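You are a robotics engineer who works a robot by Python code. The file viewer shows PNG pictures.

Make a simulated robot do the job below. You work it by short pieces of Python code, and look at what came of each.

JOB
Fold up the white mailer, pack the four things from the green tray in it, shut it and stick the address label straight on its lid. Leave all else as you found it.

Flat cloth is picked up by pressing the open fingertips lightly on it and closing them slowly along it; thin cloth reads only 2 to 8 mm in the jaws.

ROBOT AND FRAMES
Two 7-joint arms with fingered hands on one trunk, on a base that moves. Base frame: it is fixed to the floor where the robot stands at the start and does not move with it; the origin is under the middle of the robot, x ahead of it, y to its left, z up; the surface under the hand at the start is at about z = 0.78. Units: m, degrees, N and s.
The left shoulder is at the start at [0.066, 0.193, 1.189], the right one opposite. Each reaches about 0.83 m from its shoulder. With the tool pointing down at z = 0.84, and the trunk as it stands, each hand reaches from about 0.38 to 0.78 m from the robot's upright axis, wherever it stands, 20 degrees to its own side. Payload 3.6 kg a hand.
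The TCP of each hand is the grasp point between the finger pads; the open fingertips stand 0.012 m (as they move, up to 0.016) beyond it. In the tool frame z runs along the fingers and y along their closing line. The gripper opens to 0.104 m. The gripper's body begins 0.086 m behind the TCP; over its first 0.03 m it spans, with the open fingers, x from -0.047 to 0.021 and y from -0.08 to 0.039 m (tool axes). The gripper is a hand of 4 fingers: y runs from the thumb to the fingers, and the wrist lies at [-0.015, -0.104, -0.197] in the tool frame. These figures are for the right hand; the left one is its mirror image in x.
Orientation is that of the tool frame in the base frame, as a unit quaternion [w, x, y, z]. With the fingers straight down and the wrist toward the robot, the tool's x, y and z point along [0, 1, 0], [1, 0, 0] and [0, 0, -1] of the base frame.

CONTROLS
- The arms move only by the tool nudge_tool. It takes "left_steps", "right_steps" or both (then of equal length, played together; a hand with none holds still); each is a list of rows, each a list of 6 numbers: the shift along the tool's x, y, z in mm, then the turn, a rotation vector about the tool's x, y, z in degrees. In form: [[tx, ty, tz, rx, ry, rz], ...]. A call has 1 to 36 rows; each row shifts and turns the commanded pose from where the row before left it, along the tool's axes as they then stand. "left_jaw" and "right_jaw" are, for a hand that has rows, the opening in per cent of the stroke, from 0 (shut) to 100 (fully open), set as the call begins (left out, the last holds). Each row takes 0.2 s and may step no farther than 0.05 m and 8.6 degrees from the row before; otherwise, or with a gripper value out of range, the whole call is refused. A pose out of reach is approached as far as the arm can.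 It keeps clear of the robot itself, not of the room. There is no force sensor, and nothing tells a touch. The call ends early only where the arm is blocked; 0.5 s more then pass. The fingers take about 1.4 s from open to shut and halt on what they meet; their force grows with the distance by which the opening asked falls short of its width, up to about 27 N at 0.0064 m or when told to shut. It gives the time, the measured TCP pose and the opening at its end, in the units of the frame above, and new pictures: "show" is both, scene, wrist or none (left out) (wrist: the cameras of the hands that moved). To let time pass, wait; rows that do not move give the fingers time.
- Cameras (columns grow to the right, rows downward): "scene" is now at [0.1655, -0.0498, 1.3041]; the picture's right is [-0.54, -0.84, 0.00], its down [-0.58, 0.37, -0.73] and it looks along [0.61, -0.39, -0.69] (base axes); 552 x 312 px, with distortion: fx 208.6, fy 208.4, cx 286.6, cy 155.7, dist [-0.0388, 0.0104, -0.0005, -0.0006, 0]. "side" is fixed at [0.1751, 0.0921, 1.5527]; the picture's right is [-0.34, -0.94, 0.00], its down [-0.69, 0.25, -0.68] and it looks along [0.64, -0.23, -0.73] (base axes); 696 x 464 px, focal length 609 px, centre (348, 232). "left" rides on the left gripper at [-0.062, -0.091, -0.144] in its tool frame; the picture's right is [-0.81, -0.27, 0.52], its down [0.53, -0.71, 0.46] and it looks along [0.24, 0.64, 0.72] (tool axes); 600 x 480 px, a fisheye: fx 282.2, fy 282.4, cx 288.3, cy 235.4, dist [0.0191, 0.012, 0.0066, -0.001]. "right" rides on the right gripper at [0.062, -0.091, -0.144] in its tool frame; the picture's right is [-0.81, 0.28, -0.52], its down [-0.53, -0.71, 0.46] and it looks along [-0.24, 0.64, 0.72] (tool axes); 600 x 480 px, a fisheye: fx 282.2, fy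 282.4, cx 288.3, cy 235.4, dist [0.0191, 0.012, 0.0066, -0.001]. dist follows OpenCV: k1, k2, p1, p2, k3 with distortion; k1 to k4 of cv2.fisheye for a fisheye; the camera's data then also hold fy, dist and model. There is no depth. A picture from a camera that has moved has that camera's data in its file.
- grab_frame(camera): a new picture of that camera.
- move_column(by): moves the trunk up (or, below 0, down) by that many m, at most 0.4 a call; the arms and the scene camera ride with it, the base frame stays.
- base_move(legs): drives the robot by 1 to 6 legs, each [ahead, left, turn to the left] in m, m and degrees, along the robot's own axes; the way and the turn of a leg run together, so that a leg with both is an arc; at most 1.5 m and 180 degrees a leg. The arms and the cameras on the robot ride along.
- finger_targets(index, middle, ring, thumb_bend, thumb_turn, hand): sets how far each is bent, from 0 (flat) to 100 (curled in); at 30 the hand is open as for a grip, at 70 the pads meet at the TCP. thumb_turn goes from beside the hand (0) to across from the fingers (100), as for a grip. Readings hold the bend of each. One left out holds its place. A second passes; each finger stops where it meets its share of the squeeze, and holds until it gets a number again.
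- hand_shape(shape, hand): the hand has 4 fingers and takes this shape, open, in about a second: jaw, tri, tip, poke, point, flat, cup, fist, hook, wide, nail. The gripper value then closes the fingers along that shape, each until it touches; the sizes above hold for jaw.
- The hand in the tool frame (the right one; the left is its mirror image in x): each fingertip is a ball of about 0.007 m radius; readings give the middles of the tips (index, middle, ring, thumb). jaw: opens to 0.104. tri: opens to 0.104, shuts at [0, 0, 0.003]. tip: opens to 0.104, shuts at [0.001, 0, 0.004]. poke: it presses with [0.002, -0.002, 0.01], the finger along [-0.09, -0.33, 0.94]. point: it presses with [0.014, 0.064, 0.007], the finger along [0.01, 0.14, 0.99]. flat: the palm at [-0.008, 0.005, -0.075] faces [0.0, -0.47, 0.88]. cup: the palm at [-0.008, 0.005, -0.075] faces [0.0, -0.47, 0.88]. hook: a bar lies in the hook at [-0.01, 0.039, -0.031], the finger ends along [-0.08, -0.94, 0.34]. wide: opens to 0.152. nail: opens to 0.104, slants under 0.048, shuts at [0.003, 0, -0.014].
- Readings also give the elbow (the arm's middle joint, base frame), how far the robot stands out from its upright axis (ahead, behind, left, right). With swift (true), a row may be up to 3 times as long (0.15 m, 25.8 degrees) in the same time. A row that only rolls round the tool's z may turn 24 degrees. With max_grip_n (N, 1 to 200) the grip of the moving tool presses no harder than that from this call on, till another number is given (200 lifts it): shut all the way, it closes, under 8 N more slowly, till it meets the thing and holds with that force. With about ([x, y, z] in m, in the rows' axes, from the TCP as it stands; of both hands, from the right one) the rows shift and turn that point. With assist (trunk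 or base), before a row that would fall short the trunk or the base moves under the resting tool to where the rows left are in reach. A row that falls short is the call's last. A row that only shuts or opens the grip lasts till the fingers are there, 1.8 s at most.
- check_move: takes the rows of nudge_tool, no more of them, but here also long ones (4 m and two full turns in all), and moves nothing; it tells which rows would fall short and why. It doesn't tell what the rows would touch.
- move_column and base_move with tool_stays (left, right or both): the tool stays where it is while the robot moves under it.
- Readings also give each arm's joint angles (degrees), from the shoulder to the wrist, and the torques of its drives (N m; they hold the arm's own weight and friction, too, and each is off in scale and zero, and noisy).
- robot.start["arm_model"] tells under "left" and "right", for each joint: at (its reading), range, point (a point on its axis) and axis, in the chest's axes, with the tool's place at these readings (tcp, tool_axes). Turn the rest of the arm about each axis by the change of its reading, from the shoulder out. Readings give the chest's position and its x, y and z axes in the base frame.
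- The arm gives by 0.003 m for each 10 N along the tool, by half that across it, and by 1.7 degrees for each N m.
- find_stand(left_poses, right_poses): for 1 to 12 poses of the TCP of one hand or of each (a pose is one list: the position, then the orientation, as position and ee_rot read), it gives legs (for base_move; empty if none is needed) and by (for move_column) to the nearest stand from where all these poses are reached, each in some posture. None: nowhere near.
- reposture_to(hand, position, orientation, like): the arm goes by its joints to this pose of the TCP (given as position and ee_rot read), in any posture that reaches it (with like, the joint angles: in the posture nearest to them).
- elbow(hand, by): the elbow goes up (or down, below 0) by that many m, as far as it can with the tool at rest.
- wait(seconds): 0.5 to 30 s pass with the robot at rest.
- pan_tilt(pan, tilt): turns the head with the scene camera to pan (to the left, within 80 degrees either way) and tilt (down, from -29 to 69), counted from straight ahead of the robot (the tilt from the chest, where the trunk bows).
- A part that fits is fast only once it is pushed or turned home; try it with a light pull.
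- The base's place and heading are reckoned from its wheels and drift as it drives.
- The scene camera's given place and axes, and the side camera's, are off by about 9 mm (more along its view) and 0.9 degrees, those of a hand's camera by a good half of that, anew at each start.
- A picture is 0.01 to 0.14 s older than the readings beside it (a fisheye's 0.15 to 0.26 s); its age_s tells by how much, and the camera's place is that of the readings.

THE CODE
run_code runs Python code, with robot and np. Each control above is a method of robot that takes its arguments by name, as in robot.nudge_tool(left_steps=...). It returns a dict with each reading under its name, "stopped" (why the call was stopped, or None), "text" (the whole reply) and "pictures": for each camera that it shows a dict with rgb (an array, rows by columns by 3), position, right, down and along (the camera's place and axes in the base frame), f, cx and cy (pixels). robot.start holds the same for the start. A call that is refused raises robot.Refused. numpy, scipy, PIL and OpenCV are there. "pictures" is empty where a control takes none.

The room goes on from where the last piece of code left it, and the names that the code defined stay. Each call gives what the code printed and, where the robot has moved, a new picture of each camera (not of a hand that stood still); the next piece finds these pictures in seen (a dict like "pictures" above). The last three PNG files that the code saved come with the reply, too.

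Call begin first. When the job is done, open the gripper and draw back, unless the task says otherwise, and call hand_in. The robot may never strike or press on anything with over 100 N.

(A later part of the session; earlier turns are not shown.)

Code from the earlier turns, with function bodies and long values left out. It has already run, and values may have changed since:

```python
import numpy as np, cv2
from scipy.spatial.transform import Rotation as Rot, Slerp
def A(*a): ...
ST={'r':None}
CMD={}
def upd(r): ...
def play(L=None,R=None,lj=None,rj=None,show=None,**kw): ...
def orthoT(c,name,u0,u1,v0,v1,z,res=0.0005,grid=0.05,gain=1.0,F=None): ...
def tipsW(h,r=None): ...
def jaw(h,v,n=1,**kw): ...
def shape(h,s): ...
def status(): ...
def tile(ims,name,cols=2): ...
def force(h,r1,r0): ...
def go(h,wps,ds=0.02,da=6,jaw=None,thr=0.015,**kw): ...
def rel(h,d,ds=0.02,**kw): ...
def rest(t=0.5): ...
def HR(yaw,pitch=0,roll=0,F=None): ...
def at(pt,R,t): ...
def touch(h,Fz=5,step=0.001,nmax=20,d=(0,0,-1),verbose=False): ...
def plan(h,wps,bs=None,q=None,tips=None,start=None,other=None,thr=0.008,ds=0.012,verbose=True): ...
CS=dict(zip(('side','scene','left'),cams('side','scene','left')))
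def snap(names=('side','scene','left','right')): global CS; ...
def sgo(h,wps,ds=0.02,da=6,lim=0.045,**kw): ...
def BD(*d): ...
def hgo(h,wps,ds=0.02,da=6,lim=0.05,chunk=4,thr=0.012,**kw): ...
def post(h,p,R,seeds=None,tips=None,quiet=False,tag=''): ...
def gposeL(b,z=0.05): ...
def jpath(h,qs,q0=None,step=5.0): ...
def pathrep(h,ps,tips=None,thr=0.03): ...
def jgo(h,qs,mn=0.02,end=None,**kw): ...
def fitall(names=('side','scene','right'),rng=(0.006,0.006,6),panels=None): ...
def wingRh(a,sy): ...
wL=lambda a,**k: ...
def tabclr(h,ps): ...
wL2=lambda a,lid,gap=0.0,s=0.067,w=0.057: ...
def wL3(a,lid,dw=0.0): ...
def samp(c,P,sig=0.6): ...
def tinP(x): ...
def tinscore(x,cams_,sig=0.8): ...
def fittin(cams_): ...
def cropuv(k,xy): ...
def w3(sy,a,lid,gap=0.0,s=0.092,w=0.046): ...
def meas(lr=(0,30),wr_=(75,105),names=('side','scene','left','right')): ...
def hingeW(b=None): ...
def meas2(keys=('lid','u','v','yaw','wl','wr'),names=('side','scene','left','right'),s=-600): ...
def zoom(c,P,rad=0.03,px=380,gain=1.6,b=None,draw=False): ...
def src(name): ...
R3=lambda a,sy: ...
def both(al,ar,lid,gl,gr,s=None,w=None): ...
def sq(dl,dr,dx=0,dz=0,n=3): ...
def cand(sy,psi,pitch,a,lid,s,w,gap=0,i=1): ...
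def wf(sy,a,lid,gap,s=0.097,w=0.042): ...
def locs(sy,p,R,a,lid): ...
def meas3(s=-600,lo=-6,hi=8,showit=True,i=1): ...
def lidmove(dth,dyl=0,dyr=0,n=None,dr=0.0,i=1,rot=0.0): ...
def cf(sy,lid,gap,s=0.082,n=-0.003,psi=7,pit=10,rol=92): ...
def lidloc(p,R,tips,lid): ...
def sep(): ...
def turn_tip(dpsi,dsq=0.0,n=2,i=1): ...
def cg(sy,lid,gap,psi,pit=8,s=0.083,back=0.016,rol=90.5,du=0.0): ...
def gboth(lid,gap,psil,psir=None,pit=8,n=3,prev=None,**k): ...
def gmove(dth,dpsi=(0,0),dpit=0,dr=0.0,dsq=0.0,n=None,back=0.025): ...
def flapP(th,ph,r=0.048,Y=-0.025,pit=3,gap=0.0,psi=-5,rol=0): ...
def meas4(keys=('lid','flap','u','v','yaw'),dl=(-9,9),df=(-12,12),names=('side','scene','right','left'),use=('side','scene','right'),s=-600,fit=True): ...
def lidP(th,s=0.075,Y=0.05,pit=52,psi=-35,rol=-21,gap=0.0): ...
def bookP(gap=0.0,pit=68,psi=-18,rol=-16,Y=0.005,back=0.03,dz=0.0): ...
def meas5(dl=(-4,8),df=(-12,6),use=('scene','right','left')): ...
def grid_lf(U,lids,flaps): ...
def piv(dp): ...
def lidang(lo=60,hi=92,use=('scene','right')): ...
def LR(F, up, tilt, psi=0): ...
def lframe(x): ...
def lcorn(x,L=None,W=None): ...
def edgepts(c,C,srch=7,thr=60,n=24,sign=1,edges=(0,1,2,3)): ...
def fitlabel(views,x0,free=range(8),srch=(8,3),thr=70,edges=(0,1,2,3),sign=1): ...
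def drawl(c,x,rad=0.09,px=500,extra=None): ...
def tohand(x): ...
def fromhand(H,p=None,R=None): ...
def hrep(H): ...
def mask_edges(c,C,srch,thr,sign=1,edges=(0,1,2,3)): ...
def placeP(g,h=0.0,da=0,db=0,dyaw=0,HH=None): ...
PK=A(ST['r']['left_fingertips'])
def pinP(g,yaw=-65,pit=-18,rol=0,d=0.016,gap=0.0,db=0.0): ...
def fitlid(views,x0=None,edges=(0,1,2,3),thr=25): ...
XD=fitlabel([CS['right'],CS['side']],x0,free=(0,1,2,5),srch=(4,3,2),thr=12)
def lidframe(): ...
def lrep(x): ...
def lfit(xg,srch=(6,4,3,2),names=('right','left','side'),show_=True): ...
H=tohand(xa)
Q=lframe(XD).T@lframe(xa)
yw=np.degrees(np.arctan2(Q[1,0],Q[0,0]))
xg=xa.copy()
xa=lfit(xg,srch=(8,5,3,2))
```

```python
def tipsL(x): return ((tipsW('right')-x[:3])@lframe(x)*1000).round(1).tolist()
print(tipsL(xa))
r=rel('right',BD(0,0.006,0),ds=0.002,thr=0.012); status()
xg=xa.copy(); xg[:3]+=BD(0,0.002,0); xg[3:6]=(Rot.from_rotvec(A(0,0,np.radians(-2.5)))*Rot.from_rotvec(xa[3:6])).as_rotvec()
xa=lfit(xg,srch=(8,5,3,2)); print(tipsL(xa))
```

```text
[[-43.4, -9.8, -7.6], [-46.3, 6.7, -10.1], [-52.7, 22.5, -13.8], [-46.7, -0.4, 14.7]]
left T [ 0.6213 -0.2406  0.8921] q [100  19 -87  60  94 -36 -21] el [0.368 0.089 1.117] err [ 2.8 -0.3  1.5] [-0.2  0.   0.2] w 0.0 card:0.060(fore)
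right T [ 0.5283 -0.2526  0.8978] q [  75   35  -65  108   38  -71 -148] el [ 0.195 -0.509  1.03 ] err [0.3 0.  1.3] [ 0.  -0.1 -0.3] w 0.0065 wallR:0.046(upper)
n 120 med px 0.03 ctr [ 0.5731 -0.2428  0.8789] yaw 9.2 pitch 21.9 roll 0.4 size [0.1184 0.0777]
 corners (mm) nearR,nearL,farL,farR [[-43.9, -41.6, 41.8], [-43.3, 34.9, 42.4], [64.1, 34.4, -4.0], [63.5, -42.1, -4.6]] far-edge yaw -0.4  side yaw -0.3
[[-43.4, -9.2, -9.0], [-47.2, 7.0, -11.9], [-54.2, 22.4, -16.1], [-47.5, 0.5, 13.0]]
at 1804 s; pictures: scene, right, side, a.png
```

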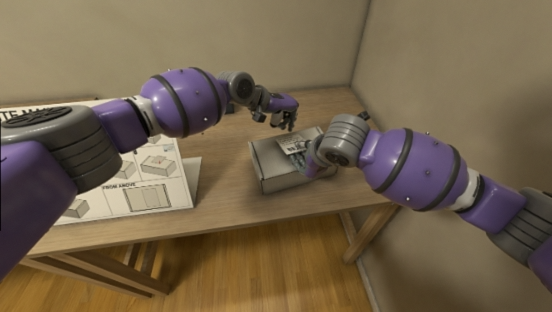

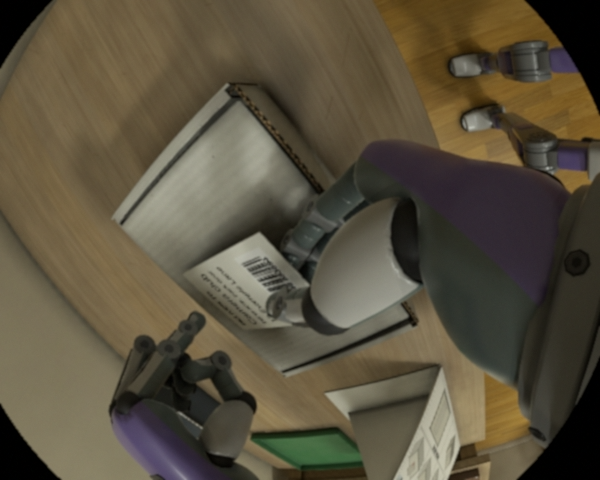

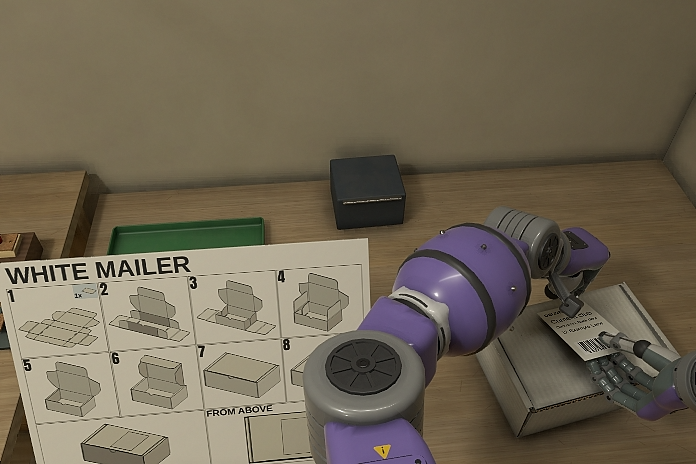

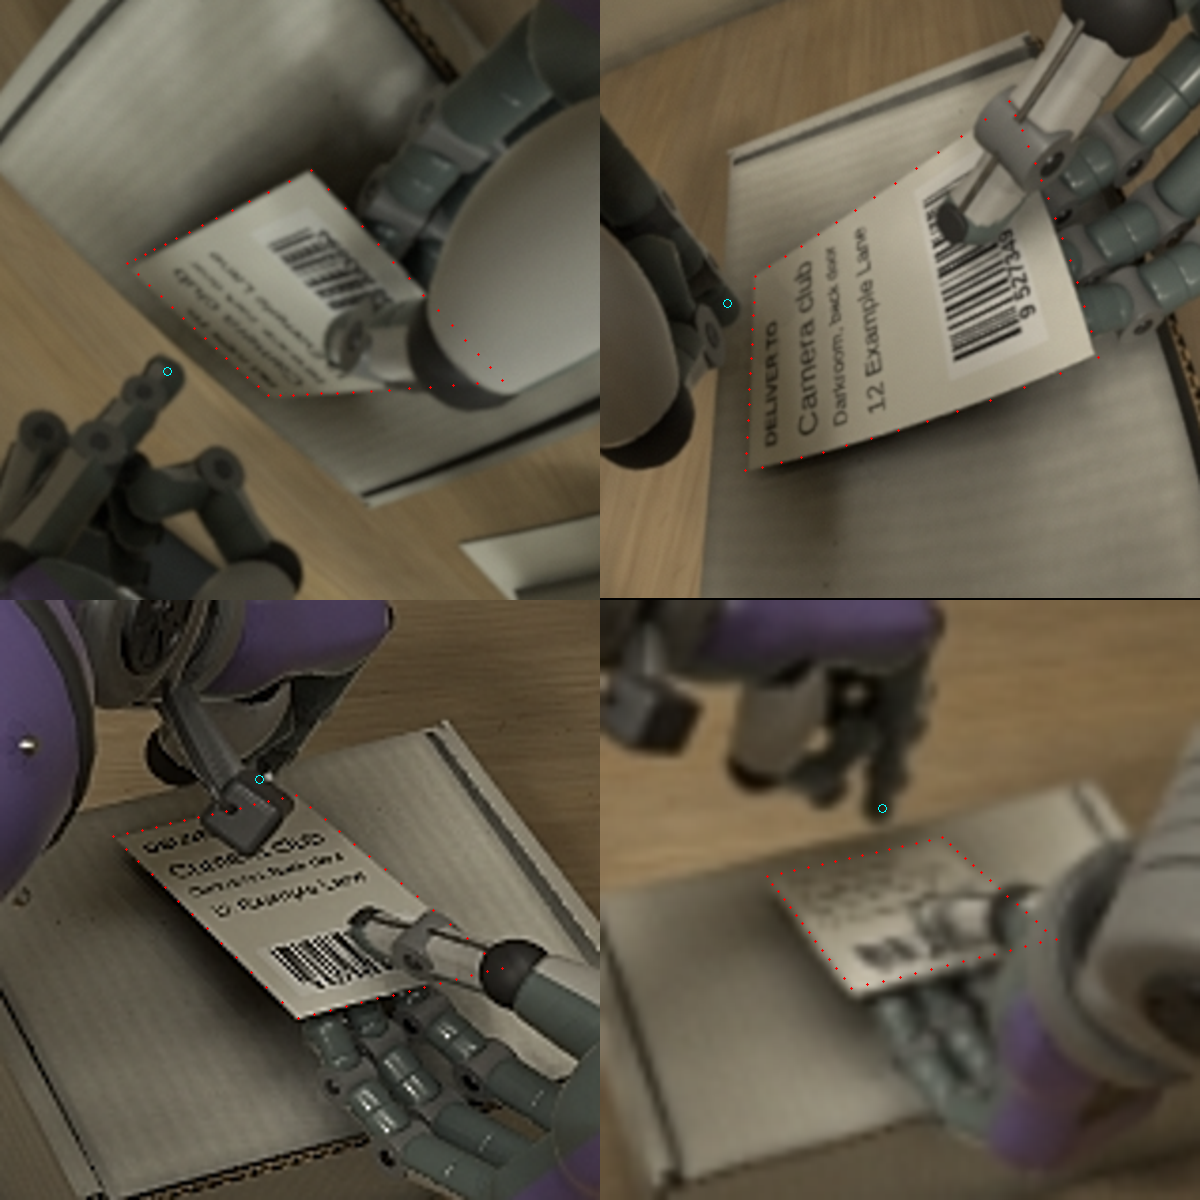

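```python
import inspect
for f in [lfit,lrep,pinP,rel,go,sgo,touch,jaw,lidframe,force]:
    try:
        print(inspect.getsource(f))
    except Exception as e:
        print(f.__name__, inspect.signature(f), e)
print(xa)
status()
```

```text
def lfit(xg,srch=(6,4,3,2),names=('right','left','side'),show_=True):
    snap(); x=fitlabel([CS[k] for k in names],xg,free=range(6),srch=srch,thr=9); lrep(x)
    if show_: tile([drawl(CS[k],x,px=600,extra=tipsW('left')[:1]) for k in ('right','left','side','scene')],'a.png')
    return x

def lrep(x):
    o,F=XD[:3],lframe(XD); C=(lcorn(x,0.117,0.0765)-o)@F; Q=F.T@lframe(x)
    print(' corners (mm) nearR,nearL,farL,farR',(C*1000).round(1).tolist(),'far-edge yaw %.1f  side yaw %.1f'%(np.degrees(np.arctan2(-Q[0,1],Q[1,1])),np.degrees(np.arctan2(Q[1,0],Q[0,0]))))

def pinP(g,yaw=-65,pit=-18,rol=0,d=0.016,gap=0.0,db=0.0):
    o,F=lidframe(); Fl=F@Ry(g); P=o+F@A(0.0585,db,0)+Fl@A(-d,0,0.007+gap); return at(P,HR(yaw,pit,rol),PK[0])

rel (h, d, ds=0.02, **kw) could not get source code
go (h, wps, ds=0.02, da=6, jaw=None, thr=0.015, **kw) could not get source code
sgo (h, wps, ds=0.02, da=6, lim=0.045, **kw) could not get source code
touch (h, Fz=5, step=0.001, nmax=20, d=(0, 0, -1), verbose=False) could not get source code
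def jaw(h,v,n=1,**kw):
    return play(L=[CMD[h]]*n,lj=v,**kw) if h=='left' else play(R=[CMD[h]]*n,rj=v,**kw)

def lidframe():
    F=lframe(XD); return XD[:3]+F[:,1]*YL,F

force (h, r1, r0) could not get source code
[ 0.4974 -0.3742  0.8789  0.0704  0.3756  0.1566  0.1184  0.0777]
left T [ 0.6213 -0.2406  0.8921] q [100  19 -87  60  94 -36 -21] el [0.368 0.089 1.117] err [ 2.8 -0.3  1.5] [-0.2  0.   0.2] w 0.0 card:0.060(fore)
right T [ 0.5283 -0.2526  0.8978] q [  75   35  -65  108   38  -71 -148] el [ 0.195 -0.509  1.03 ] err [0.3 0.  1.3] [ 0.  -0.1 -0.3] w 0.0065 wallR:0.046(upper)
at 1804 s; pictures: none, as the robot has not moved
```

```python
xa=lfit(xa)
print(xa, XD)
o,F=lidframe()
print('right tips lid frame', ((tipsW('right')-o)@F*1000).round(1))
print('left tips lid frame', ((tipsW('left')-o)@F*1000).round(1))
print(CMD['right'])
from PIL import Image
Image.fromarray(CS['side']['rgb']).save('b.png') if isinstance(CS['side'],dict) else None
```

```text
n 118 med px 0.03 ctr [ 0.5731 -0.2428  0.8789] yaw 9.2 pitch 21.9 roll 0.4 size [0.1184 0.0777]
 corners (mm) nearR,nearL,farL,farR [[-43.9, -41.6, 41.8], [-43.3, 34.9, 42.4], [64.1, 34.4, -4.0], [63.5, -42.1, -4.6]] far-edge yaw -0.4  side yaw -0.3
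[ 0.4974 -0.3742  0.8789  0.0704  0.3756  0.1565  0.1184  0.0777] [ 0.4881 -0.3699  0.8597 -0.0043 -0.0259  0.1646  0.146   0.209 ]
right tips lid frame [[-33.4  -0.5  27.8]
 [-37.9  15.7  26.7]
 [-45.9  31.2  25.8]
 [-28.4   9.   49.7]]
left tips lid frame [[55.9  0.3 27.7]
 [64.8 17.4 76.2]
 [78.3 25.2 83.8]
 [49.8 11.  70.1]]
(array([ 0.4512, -0.3728,  0.8965]), array([[ 0.1778, -0.3129,  0.933 ],
       [-0.9813, -0.1275,  0.1443],
       [ 0.0738, -0.9412, -0.3297]]))
at 1804 s; pictures: a.png, b.png
```

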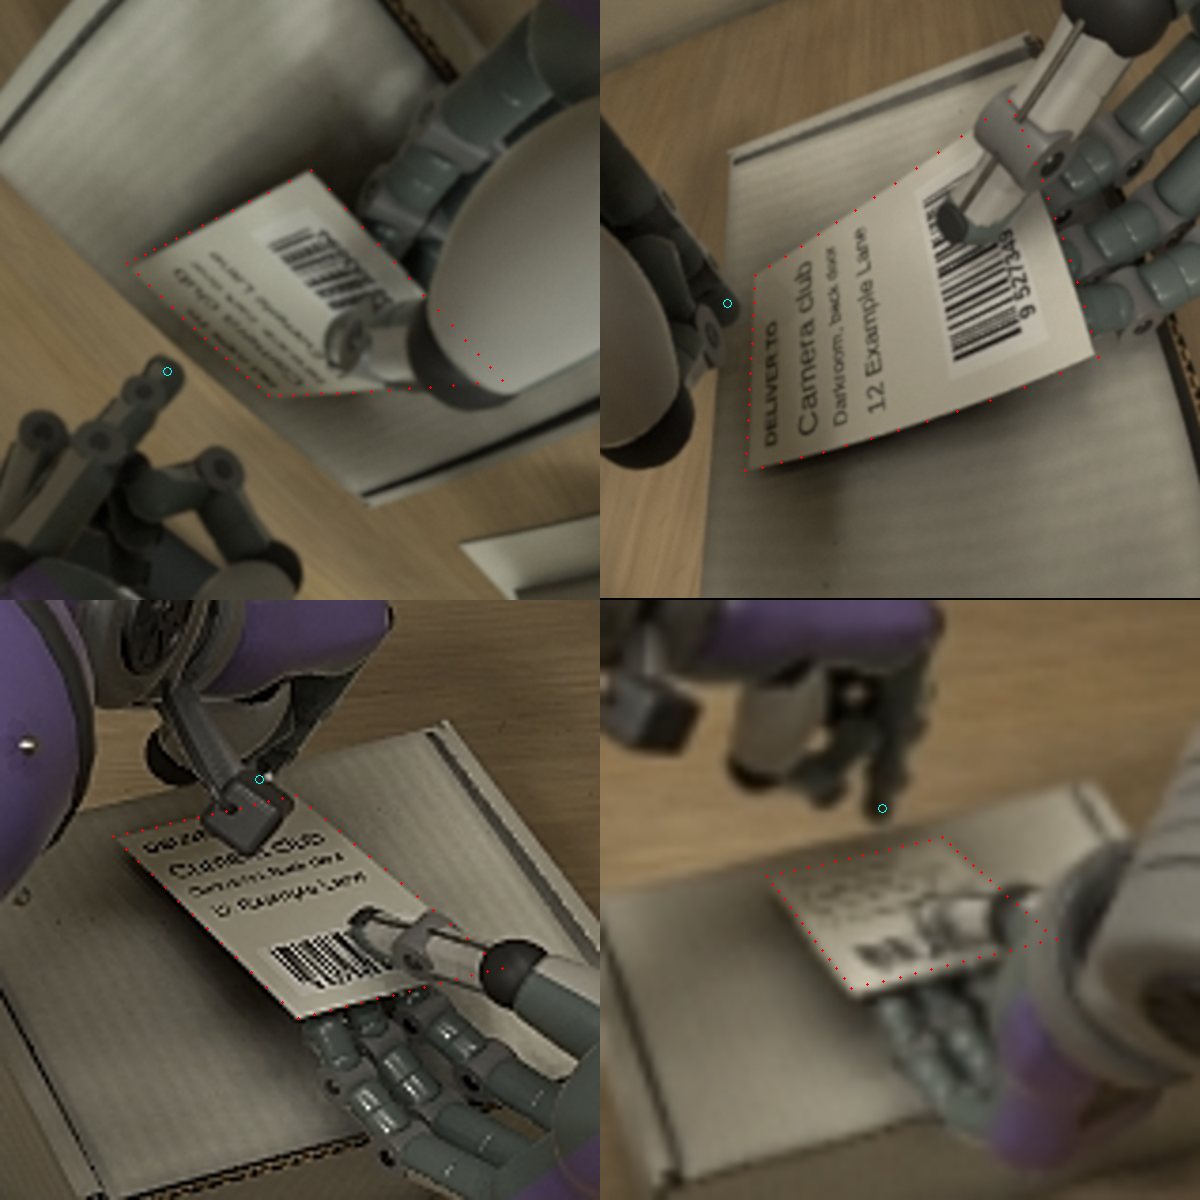

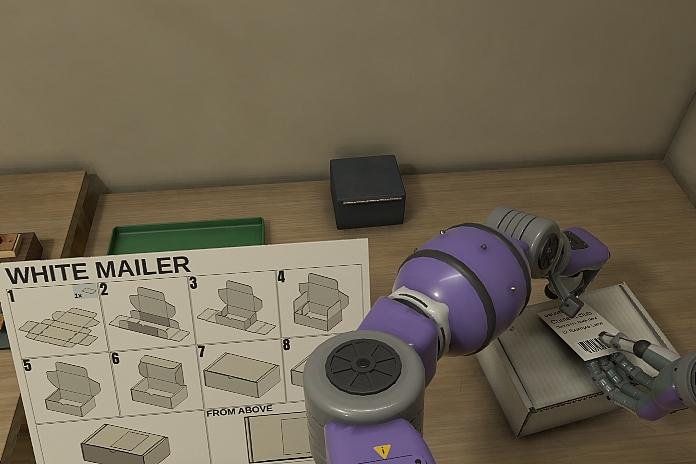

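```python
o,F=lidframe()
p0,R0=CMD['right']
p1=p0+F@A(-0.008,0,0.001)
r=play(R=[(p1,R0)])
print(r.get('stopped') if isinstance(r,dict) else r)
status()
xb=lfit(xa,srch=(10,6,4,3,2))
print('right tips lid frame', ((tipsW('right')-o)@F*1000).round(1))
```

```text
None
left T [ 0.6213 -0.2408  0.8922] q [100  19 -87  60  94 -36 -21] el [0.368 0.089 1.117] err [ 2.8 -0.4  1.6] [-0.2  0.   0.2] w 0.0 card:0.060(fore)
right T [ 0.5215 -0.2534  0.8976] q [  75   36  -65  110   38  -72 -148] el [ 0.189 -0.515  1.032] err [1.4 0.6 0.3] [-0.   0.  -0.4] w 0.0065 wallR:0.042(upper)
n 120 med px 0.03 ctr [ 0.5739 -0.2429  0.8762] yaw 8.8 pitch 21.3 roll 0.2 size [0.1184 0.0777]
 corners (mm) nearR,nearL,farL,farR [[-43.7, -41.4, 38.7], [-42.8, 35.1, 38.9], [65.1, 33.9, -6.4], [64.2, -42.6, -6.6]] far-edge yaw -0.7  side yaw -0.6
right tips lid frame [[-40.3  -0.2  27.8]
 [-44.8  16.1  26.7]
 [-52.8  31.5  25.7]
 [-35.3   9.4  49.6]]
at 1805 s; pictures: scene, right, side, a.png
```

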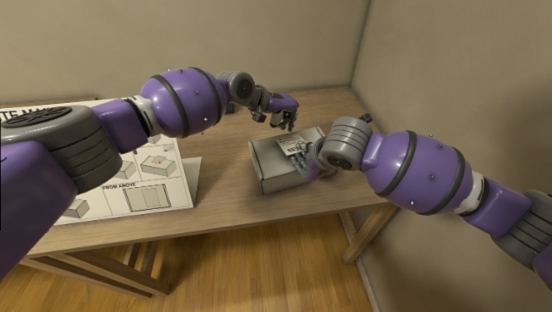

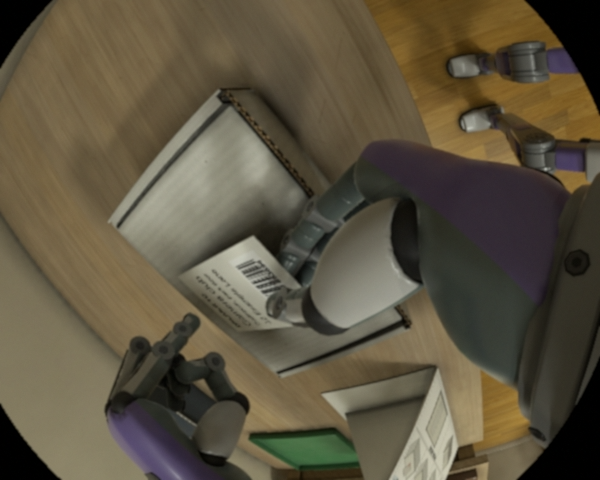

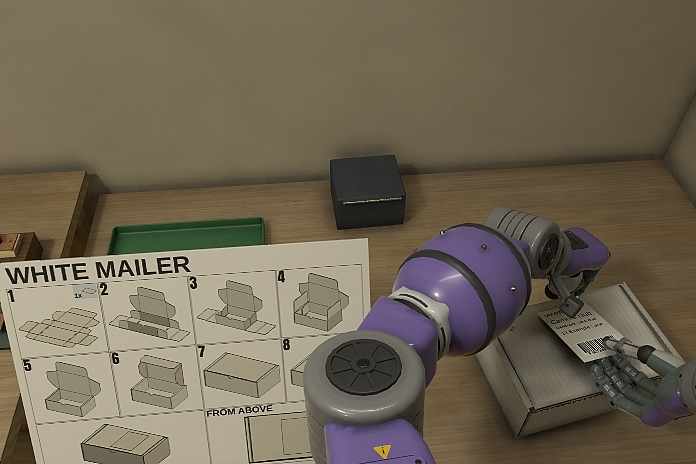

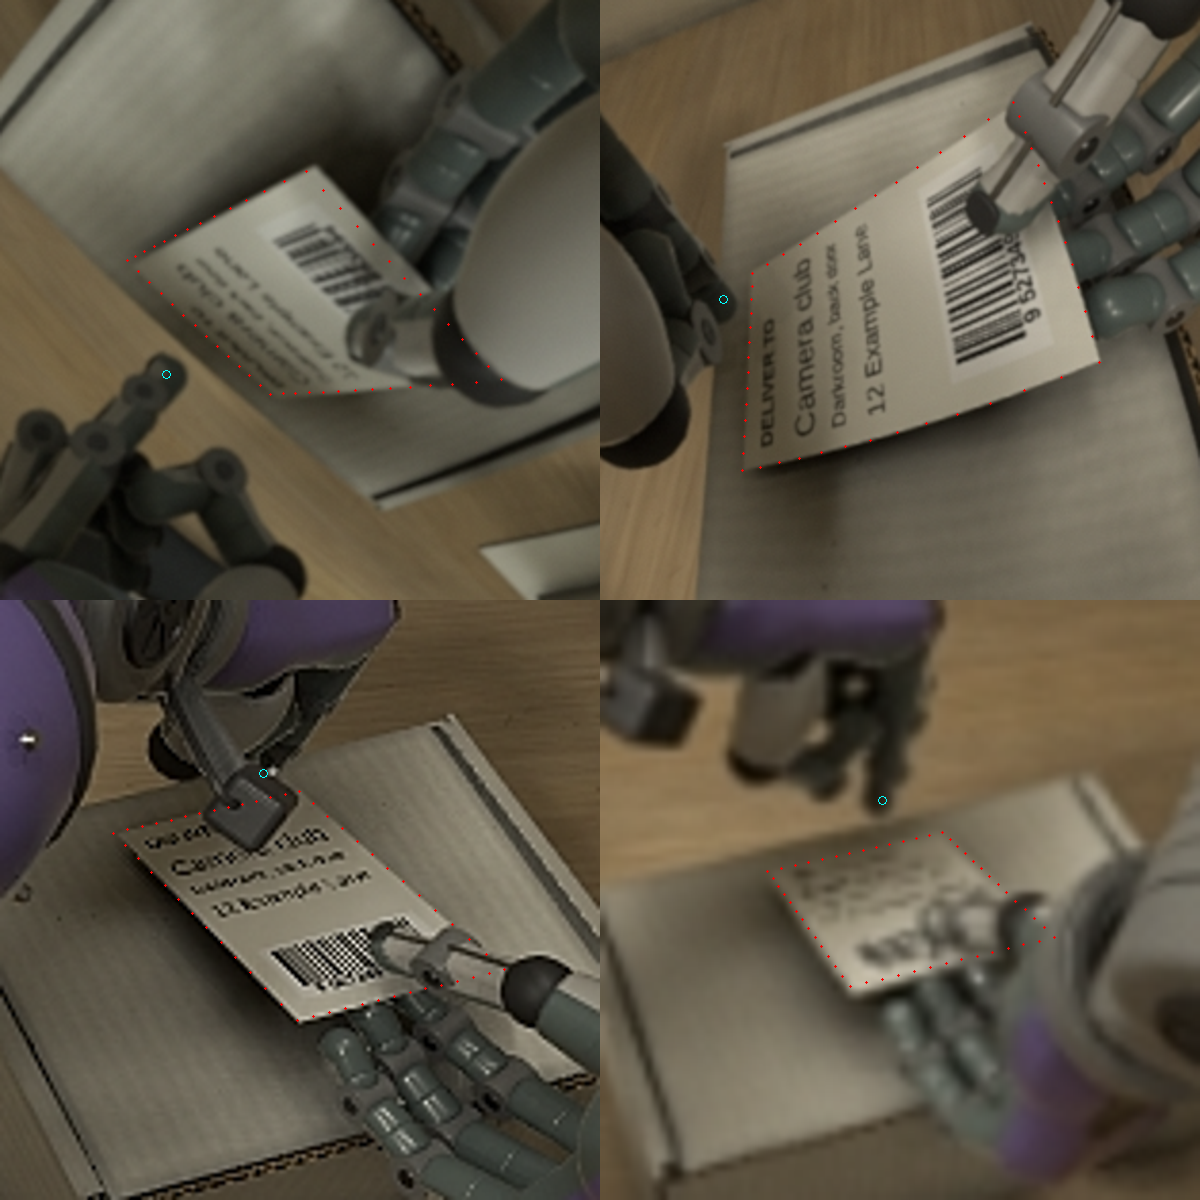

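```python
p0,R0=CMD['right']
p1=p0+F@A(-0.028,0.002,0.002)
r=play(R=[(p1,R0),(p1,R0),(p1,R0)])
print(r.get('stopped') if isinstance(r,dict) else r)
status()
r=upd(robot.wait(seconds=0.5)) if False else None
xg=xb.copy()
# flat guess
c=XD[:3]+lframe(XD)@A(0.006,-0.004,-0.004)
xg[:3]=c; xg[3:6]=XD[3:6]
xc=lfit(xg,srch=(12,8,6,4,3,2))
print('right tips lid frame', ((tipsW('right')-o)@F*1000).round(1))
```

```text
None
left T [ 0.6215 -0.2406  0.8919] q [100  19 -87  60  94 -36 -21] el [0.368 0.089 1.117] err [ 3.  -0.2  1.3] [-0.2  0.   0.2] w 0.0 card:0.059(fore)
right T [ 0.4926 -0.2559  0.8985] q [  72   39  -66  117   36  -74 -144] el [ 0.178 -0.529  1.032] err [ 0.5  0.6 -0.1] [-0.  -0.  -0.3] w 0.0065 wallR:0.029(upper)
n 119 med px 0.03 ctr [ 0.5725 -0.2427  0.8546] yaw 9.3 pitch -1.9 roll 1.3 size [0.1184 0.0777]
 corners (mm) nearR,nearL,farL,farR [[-49.7, -41.5, -6.6], [-49.5, 35.0, -4.9], [67.5, 34.7, -4.1], [67.3, -41.8, -5.8]] far-edge yaw -0.1  side yaw -0.2
right tips lid frame [[-69.2   2.   29.4]
 [-73.7  18.3  28.3]
 [-81.7  33.7  27.4]
 [-64.2  11.6  51.3]]
at 1805 s; pictures: scene, right, side, a.png
```

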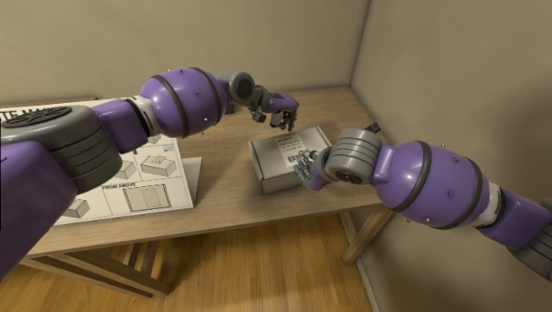

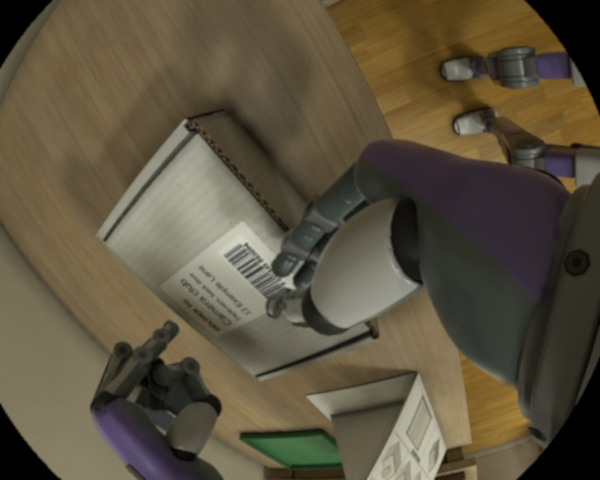

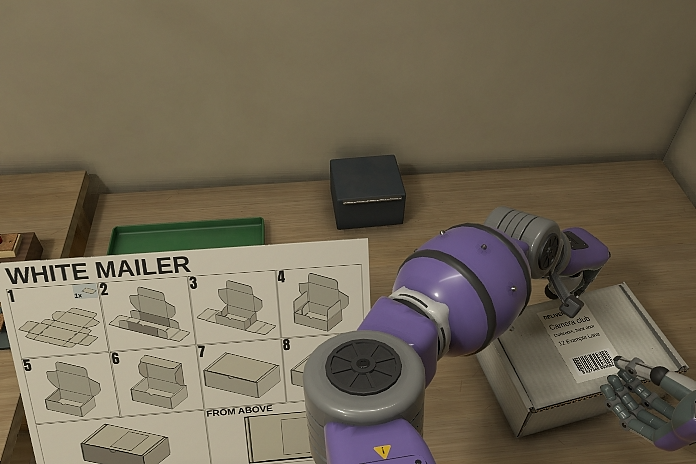

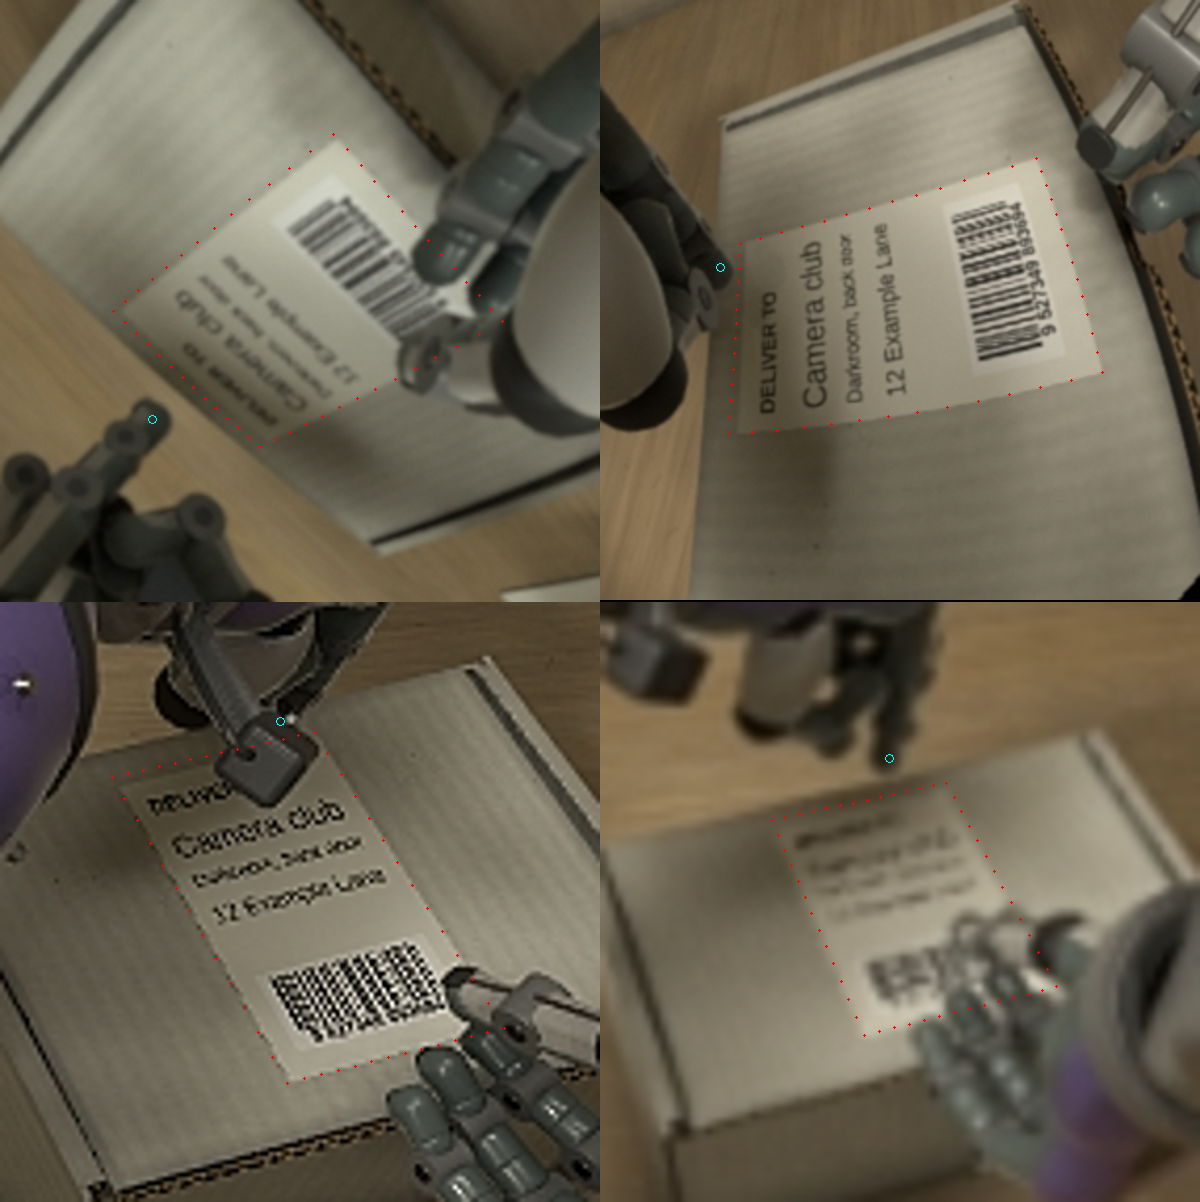

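```python
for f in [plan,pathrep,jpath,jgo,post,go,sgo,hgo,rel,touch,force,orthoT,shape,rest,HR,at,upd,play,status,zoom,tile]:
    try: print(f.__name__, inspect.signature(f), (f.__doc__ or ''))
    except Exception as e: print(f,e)
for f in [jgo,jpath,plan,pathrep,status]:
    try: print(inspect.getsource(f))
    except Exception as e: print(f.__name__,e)
snap()
orthoT(CS['side'],'o1.png',0.45,0.68,-0.38,-0.10,0.855,0.0003,0.02,1.4)
orthoT(CS['left'],'o2.png',0.45,0.68,-0.38,-0.10,0.855,0.0003,0.02,1.4)
```

```text
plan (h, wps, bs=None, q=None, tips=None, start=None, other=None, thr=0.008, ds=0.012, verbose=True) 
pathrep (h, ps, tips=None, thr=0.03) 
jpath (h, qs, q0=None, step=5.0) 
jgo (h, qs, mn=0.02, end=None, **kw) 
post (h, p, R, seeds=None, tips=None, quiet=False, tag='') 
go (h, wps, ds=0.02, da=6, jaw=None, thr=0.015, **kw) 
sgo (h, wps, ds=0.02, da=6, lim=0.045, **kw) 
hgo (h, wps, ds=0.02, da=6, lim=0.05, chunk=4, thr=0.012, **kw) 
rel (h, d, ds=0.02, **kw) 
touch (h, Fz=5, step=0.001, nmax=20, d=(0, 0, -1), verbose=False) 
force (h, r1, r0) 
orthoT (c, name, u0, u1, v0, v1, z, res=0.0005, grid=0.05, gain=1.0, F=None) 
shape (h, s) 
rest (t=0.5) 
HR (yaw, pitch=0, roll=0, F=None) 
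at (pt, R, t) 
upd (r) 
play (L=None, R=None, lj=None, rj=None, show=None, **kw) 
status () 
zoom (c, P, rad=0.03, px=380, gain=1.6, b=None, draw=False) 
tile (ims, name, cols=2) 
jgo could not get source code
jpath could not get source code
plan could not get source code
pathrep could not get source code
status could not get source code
at 1805 s; pictures: o1.png, o2.png
```

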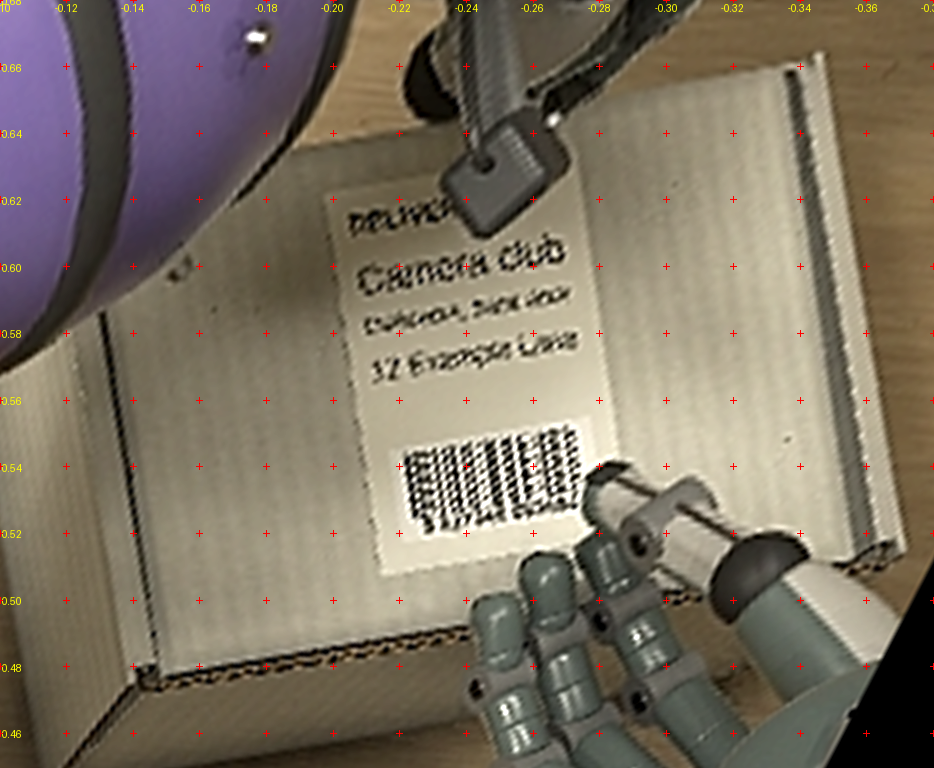

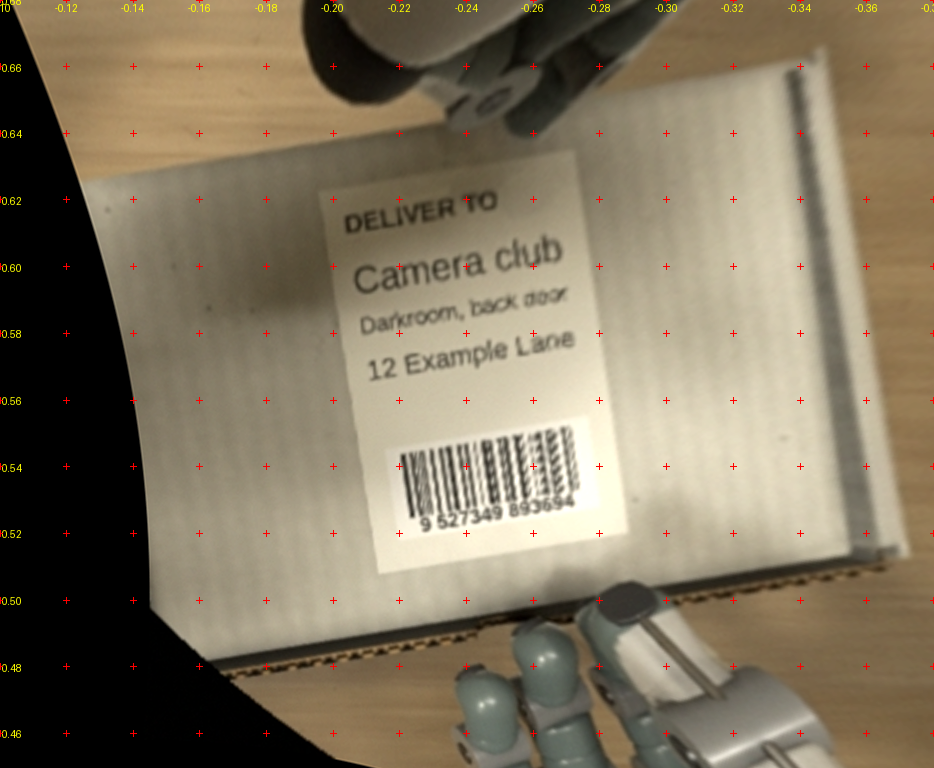

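```python
p0,R0=CMD['right']
for d in [(-0.0,0,0.06),(-0.02,0.03,0.06),(-0.03,0.06,0.04),(-0.03,0.0,0.0),(-0.04,0.04,0.0)]:
    print(d); 
    try: out=plan('right',[(p0+F@A(*d),R0)],thr=0.03)
    except Exception as e: print(e)
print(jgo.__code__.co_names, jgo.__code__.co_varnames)
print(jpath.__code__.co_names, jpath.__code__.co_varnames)
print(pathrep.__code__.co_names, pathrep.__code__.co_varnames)
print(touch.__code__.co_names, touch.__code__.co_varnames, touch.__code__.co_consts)
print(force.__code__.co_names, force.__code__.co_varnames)
print(ST['r'].keys())
```

```text
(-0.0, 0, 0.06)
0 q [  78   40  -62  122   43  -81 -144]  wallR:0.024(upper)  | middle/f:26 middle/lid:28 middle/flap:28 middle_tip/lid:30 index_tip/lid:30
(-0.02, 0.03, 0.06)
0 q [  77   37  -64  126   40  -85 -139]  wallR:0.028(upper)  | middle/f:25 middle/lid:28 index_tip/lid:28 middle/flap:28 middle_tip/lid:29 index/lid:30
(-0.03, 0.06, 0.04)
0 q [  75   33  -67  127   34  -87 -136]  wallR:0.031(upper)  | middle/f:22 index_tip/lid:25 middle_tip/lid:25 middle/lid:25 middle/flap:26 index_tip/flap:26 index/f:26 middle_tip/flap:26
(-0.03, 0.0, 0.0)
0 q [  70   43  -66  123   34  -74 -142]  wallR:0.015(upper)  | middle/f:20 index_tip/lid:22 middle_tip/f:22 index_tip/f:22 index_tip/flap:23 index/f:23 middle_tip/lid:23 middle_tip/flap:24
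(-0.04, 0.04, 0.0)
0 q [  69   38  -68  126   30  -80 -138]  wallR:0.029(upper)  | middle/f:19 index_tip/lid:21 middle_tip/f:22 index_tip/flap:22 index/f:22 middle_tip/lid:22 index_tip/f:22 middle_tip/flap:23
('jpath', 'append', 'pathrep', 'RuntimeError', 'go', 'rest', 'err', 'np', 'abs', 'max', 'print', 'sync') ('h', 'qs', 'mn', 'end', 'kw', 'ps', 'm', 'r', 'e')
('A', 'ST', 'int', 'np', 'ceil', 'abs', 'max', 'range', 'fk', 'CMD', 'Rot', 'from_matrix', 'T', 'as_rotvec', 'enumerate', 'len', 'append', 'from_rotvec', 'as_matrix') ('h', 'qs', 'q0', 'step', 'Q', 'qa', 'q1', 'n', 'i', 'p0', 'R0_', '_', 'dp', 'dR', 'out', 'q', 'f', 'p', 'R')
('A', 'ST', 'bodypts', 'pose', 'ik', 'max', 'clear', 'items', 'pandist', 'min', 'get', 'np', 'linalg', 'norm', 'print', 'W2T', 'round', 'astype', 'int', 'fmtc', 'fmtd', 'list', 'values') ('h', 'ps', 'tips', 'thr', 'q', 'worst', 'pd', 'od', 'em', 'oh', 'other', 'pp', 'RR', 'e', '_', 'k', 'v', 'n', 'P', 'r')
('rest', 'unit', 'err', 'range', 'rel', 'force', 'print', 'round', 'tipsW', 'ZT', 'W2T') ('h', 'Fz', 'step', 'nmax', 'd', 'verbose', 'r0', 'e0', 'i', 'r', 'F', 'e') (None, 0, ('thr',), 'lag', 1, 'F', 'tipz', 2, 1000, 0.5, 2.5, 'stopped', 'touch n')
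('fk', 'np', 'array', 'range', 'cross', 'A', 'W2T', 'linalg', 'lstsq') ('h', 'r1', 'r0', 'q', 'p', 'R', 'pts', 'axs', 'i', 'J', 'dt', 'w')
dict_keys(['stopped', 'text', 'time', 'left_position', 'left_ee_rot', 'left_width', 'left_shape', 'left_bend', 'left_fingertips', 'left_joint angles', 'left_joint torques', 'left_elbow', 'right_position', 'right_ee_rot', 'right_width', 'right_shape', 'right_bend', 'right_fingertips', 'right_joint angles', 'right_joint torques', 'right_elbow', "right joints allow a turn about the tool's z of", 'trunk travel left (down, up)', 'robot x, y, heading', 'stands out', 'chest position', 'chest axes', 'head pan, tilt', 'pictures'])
at 1805 s; pictures: none, as the robot has not moved
```

```python
def tryq(h,qs):
    ps=jpath(h,qs)
    return pathrep(h,ps,thr=0.06)
q0=ST['r']['right_joint angles']; print(np.round(q0,1))
print([ (j['range']) for j in robot.start['arm_model']['right']['joints']] if 'joints' in robot.start['arm_model']['right'] else robot.start['arm_model']['right'])
for qs in [ [[72,33,-60,122,36,-70,-140]],
            [[72,33,-60,122,36,-70,-140],[55,28,-45,130,30,-50,-120]],
            [[72,33,-60,122,36,-70,-140],[55,28,-45,130,30,-50,-120],[25,22,-20,135,15,-25,-60]],
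          ]:
    print(qs[-1]); 
    try: print(tryq('right',qs))
    except Exception as e: print('E',e)
```

```text
[  72.5   39.4  -65.7  117.    36.   -73.5 -144.5]
{'at': [20.61, 145.62, -30.45, 128.53, 30.68, -1.45, 104.69], 'range': [[-66.0, 170.0], [-23.0, 147.0], [-147.0, 147.0], [2.0, 144.0], [-164.0, 164.0], [-115.0, 115.0], [-172.0, 172.0]], 'point': [[0.02, -0.1246, 0.0], [0.02, -0.1926, 0.0], [-0.0072, -0.2455, 0.0723], [-0.0442, -0.381, 0.242], [0.0478, -0.3992, 0.2185], [0.2223, -0.3944, 0.1297], [0.2715, -0.3944, 0.1051]], 'axis': [[0.0, -1.0, 0.0], [-0.936, 0.0, -0.352], [-0.2905, -0.5647, 0.7725], [0.303, 0.7115, 0.634], [0.891, 0.0246, -0.4534], [0.4331, 0.2536, 0.8649], [0.8941, 0.0001, -0.4478]], 'slides': [False, False, False, False, False, False, False], 'tcp': [0.4035, -0.3794, -0.0005], 'tool_axes': [[-0.0001, 1.0, 0.0], [0.8957, 0.0001, 0.4446], [0.4446, 0.0, -0.8957]]}
[72, 33, -60, 122, 36, -70, -140]
right end [ 0.493 -0.177  0.974] [  73   34  -61  122   36  -69 -139] IK0 wallR:0.040(upper) other 0.015 | middle/lid:45 middle/f:46 middle/flap:46 index/lid:49 ring/lid:51 index/flap:51 index/f:52 ring/flap:53
0.014930339465709593
[55, 28, -45, 130, 30, -50, -120]
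right end [ 0.473 -0.141  1.057] [  57   29  -47  130   29  -49 -118] IK0 wallR:0.040(upper) other -0.005 | middle/lid:45 middle/f:45 middle/flap:46 index/lid:49 ring/lid:51 index/flap:51 index/f:52 ring/flap:52
-0.005345439371322921
[25, 22, -20, 135, 15, -25, -60]
right end [ 0.46  -0.263  1.053] [ 22  13 -14 135  31 -29 -82] IK0 wallR:0.040(upper) other -0.006 | middle/lid:45 middle/f:45 middle/flap:46 index/lid:49 ring/lid:51 index/flap:51 index/f:52 ring/flap:52
-0.00552363571701462
at 1805 s; pictures: none, as the robot has not moved
```

```python
for qs in [ [[62,36,-52,122,36,-68,-142]],
            [[62,36,-52,122,36,-68,-142],[45,34,-35,128,32,-58,-135]],
            [[62,36,-52,122,36,-68,-142],[45,34,-35,128,32,-58,-135],[20,30,-15,134,25,-40,-120]],
            [[62,36,-52,122,36,-68,-142],[45,34,-35,128,32,-58,-135],[20,30,-15,134,25,-40,-120],[-5,25,0,136,15,-20,-100]],
            [[60,36,-54,119,36,-66,-142]],
            [[60,36,-54,119,36,-66,-142],[40,33,-36,124,32,-55,-135]],
            [[60,36,-54,119,36,-66,-142],[40,33,-36,124,32,-55,-135],[10,28,-12,130,25,-35,-120]],
          ]:
    print(qs[-1]); 
    try: tryq('right',qs)
    except Exception as e: print('E',e)
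```

```text
[62, 36, -52, 122, 36, -68, -142]
right end [ 0.488 -0.216  0.944] [  68   39  -60  122   37  -64 -136] IK0 wallR:0.030(upper) other 0.062 | middle/f:28 middle/lid:28 middle/flap:29 index/lid:30 index_tip/lid:31 index/f:32 index/flap:32 middle_tip/lid:32
[45, 34, -35, 128, 32, -58, -135]
right end [ 0.481 -0.238  0.978] [  56   43  -49  128   29  -51 -121] IK0 wallR:0.017(upper) other 0.046 | middle/f:27 middle/lid:28 middle/flap:28 index/lid:30 index_tip/lid:31 index/f:32 index/flap:32 middle_tip/lid:32
[20, 30, -15, 134, 25, -40, -120]
right end [ 0.449 -0.318  0.982] [ 26  43 -26 134  11 -35 -96] IK0 wallR:0.016(upper) other 0.046 | middle/f:27 middle/lid:28 middle/flap:28 index/lid:30 index_tip/lid:31 index/f:32 index/flap:32 middle_tip/lid:32
[-5, 25, 0, 136, 15, -20, -100]
right end [ 0.375 -0.408  0.94 ] [ -5  30  -3 136   1 -19 -84] IK0 wallR:0.016(upper) other 0.047 | middle/f:27 middle/lid:28 middle/flap:28 index/lid:30 index_tip/lid:31 index/f:31 index/flap:32 middle_tip/lid:32
[60, 36, -54, 119, 36, -66, -142]
right end [ 0.482 -0.217  0.906] [  66   39  -61  119   37  -63 -137] IK0 wallR:0.030(upper) other 0.089 | middle/f:17 index_tip/lid:19 middle/lid:20 index/f:20 index/lid:20 middle/flap:20 middle_tip/lid:21 index_tip/flap:21
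[40, 33, -36, 124, 32, -55, -135]
right end [ 0.47  -0.235  0.92 ] [  51   42  -51  124   29  -48 -120] IK0 wallR:0.024(upper) other 0.089 | middle/f:17 index_tip/lid:19 middle/lid:20 index/f:20 index/lid:20 middle/flap:20 middle_tip/lid:20 index_tip/flap:21
[10, 28, -12, 130, 25, -35, -120]
right end [ 0.422 -0.34   0.908] [ 15  42 -23 130   8 -31 -93] IK0 wallR:0.023(upper) other 0.089 | middle/f:16 index_tip/lid:19 middle/lid:20 index/f:20 index/lid:20 middle/flap:20 middle_tip/lid:20 index_tip/flap:21
at 1805 s; pictures: none, as the robot has not moved
```

```python
def prs(a,b,gap=0.0,yaw=-72,pit=-10):
    return pinP(0,yaw=yaw,pit=pit,d=0.0585-a,gap=gap,db=b+0.0086)
for a,b in [(0.007,0),(0.048,0),(-0.034,0),(0.050,0.024),(0.050,-0.024),(-0.036,0.024),(-0.036,-0.024)]:
    print(a,b,end=' ')
    ps=[prs(a,b,0.02),prs(a,b,0.01),prs(a,b,-0.005)]
    try: pathrep('left',ps,tips=PK,thr=0.06)
    except Exception as e: print('E',e)
```

```text
0.007 0 left end [ 0.571 -0.239  0.865] [100  25 -94  75  81 -29  -3] IK0  other 0.048 | index_tip/lid:-7 index/lid:2 thumb/lid:16 middle/lid:28 thumb_tip/lid:35 ring/lid:35 middle_tip/lid:41 ring_tip/lid:49
0.048 0 left end [ 0.612 -0.233  0.866] [ 97  20 -88  62  92 -33 -21] IK0 card:0.053(fore) other 0.083 | index_tip/lid:-6 index/lid:3 thumb/lid:17 index_tip/b:25 index/b:27 middle/lid:30 middle/b:37 thumb_tip/lid:37
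-0.034 0 left end [ 0.531 -0.246  0.864] [100  27 -97  86  66 -29  15] IK0  other 0.011 | index_tip/lid:-7 index/lid:0 thumb/lid:14 thumb/flap:23 index_tip/flap:24 index/flap:26 middle/lid:26 thumb/f:31
0.05 0.024 left end [ 0.61  -0.209  0.866] [ 97  24 -87  65  93 -33 -22] IK0 card:0.038(fore) other 0.097 | index_tip/lid:-6 index/lid:3 thumb/lid:18 index_tip/b:23 index/b:25 middle/lid:30 middle/b:36 thumb_tip/lid:37
0.05 -0.024 left end [ 0.617 -0.256  0.866] [ 97  15 -87  55  93 -34 -23] IK0  other 0.076 | index_tip/lid:-6 index/lid:3 thumb/lid:18 index_tip/b:23 index/b:25 middle/lid:30 middle/b:36 thumb_tip/lid:37
-0.036 0.024 left end [ 0.525 -0.223  0.864] [100  32 -97  90  65 -29  15] IK0  other 0.015 | index_tip/lid:-7 index/lid:0 thumb/lid:14 thumb/flap:21 index_tip/flap:22 index/flap:24 middle/lid:26 thumb/f:30
-0.036 -0.024 left end [ 0.533 -0.27   0.864] [101  23 -97  82  65 -29  16] IK0  other -0.000 | index_tip/lid:-7 index/lid:0 thumb/lid:14 thumb/flap:21 index_tip/flap:22 index/flap:24 middle/lid:26 thumb/f:30
at 1805 s; pictures: none, as the robot has not moved
```

```python
r=go('left',[prs(0.007,0,0.018),prs(0.007,0,0.002)],ds=0.015,thr=0.012)
rest()
status()
print('tip lid frame', ((tipsW('left')[0]-o)@F*1000).round(1))
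out=touch('left',Fz=5,step=0.001,nmax=14,verbose=True)
print('tip lid frame', ((tipsW('left')[0]-o)@F*1000).round(1))
status()
xd=lfit(xc,srch=(5,4,3,2))
```

```text
left T [ 0.5734 -0.2387  0.8717] q [100  25 -93  75  81 -30  -4] el [0.36  0.122 1.118] err [ 2.5  0.9 -0. ] [-0.2  0.   0.2] w 0.0 card:0.069(fore)
right T [ 0.4923 -0.2559  0.8988] q [  72   39  -66  117   36  -73 -145] el [ 0.172 -0.528  1.031] err [0.3 0.6 0.2] [ 0.  -0.1 -0.3] w 0.0065 wallR:0.029(upper)
tip lid frame [ 8.5 10.1  8.6]
0 lag -0.7 F [-0.7  2.   1.5] tipz [ 83.9 132.6 140.5 126.1]
1 lag 0.4 F [-1.2  1.8  1.6] tipz [ 84.  132.7 140.6 126.2]
2 lag 1.4 F [0.4 0.7 0.7] tipz [ 84.  132.7 140.6 126.2]
3 lag 0.7 F [-1.   3.3  2.5] tipz [ 82.3 131.  138.9 124.5]
4 lag 1.5 F [-0.5  2.5  2.1] tipz [ 82.1 130.8 138.7 124.3]
5 lag 1.0 F [0.1 1.6 2.1] tipz [ 80.6 129.3 137.3 122.8]
6 lag 1.9 F [0.4 0.9 2.2] tipz [ 80.5 129.2 137.2 122.7]
7 lag 2.8 F [-0.7  2.1  5.8] tipz [ 81.5 129.1 137.1 122.6]
left touch n 7 lag 2.8 F [-0.7  2.1  5.8] tipz [ 81.5 129.1 137.1 122.6]
tip lid frame [ 7.3 12.2  4.6]
left T [ 0.5727 -0.2395  0.8666] q [ 99  25 -93  75  81 -29  -3] el [0.359 0.121 1.115] err [1.8 0.1 2.9] [-0.1 -0.1  0.2] w 0.0 card:0.070(fore)
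right T [ 0.4923 -0.2559  0.8988] q [  72   39  -66  117   36  -73 -145] el [ 0.172 -0.528  1.031] err [0.2 0.6 0.2] [ 0.  -0.1 -0.3] w 0.0065 wallR:0.029(upper)
n 96 med px 0.04 ctr [ 0.5708 -0.2416  0.8588] yaw 9.5 pitch -2.6 roll 2.6 size [0.1184 0.0777]
 corners (mm) nearR,nearL,farL,farR [[-50.9, -40.3, -4.0], [-51.1, 36.1, -0.5], [65.9, 36.3, 1.8], [66.1, -40.1, -1.8]] far-edge yaw 0.1  side yaw 0.1
at 1812 s; pictures: scene, left, side, a.png
```

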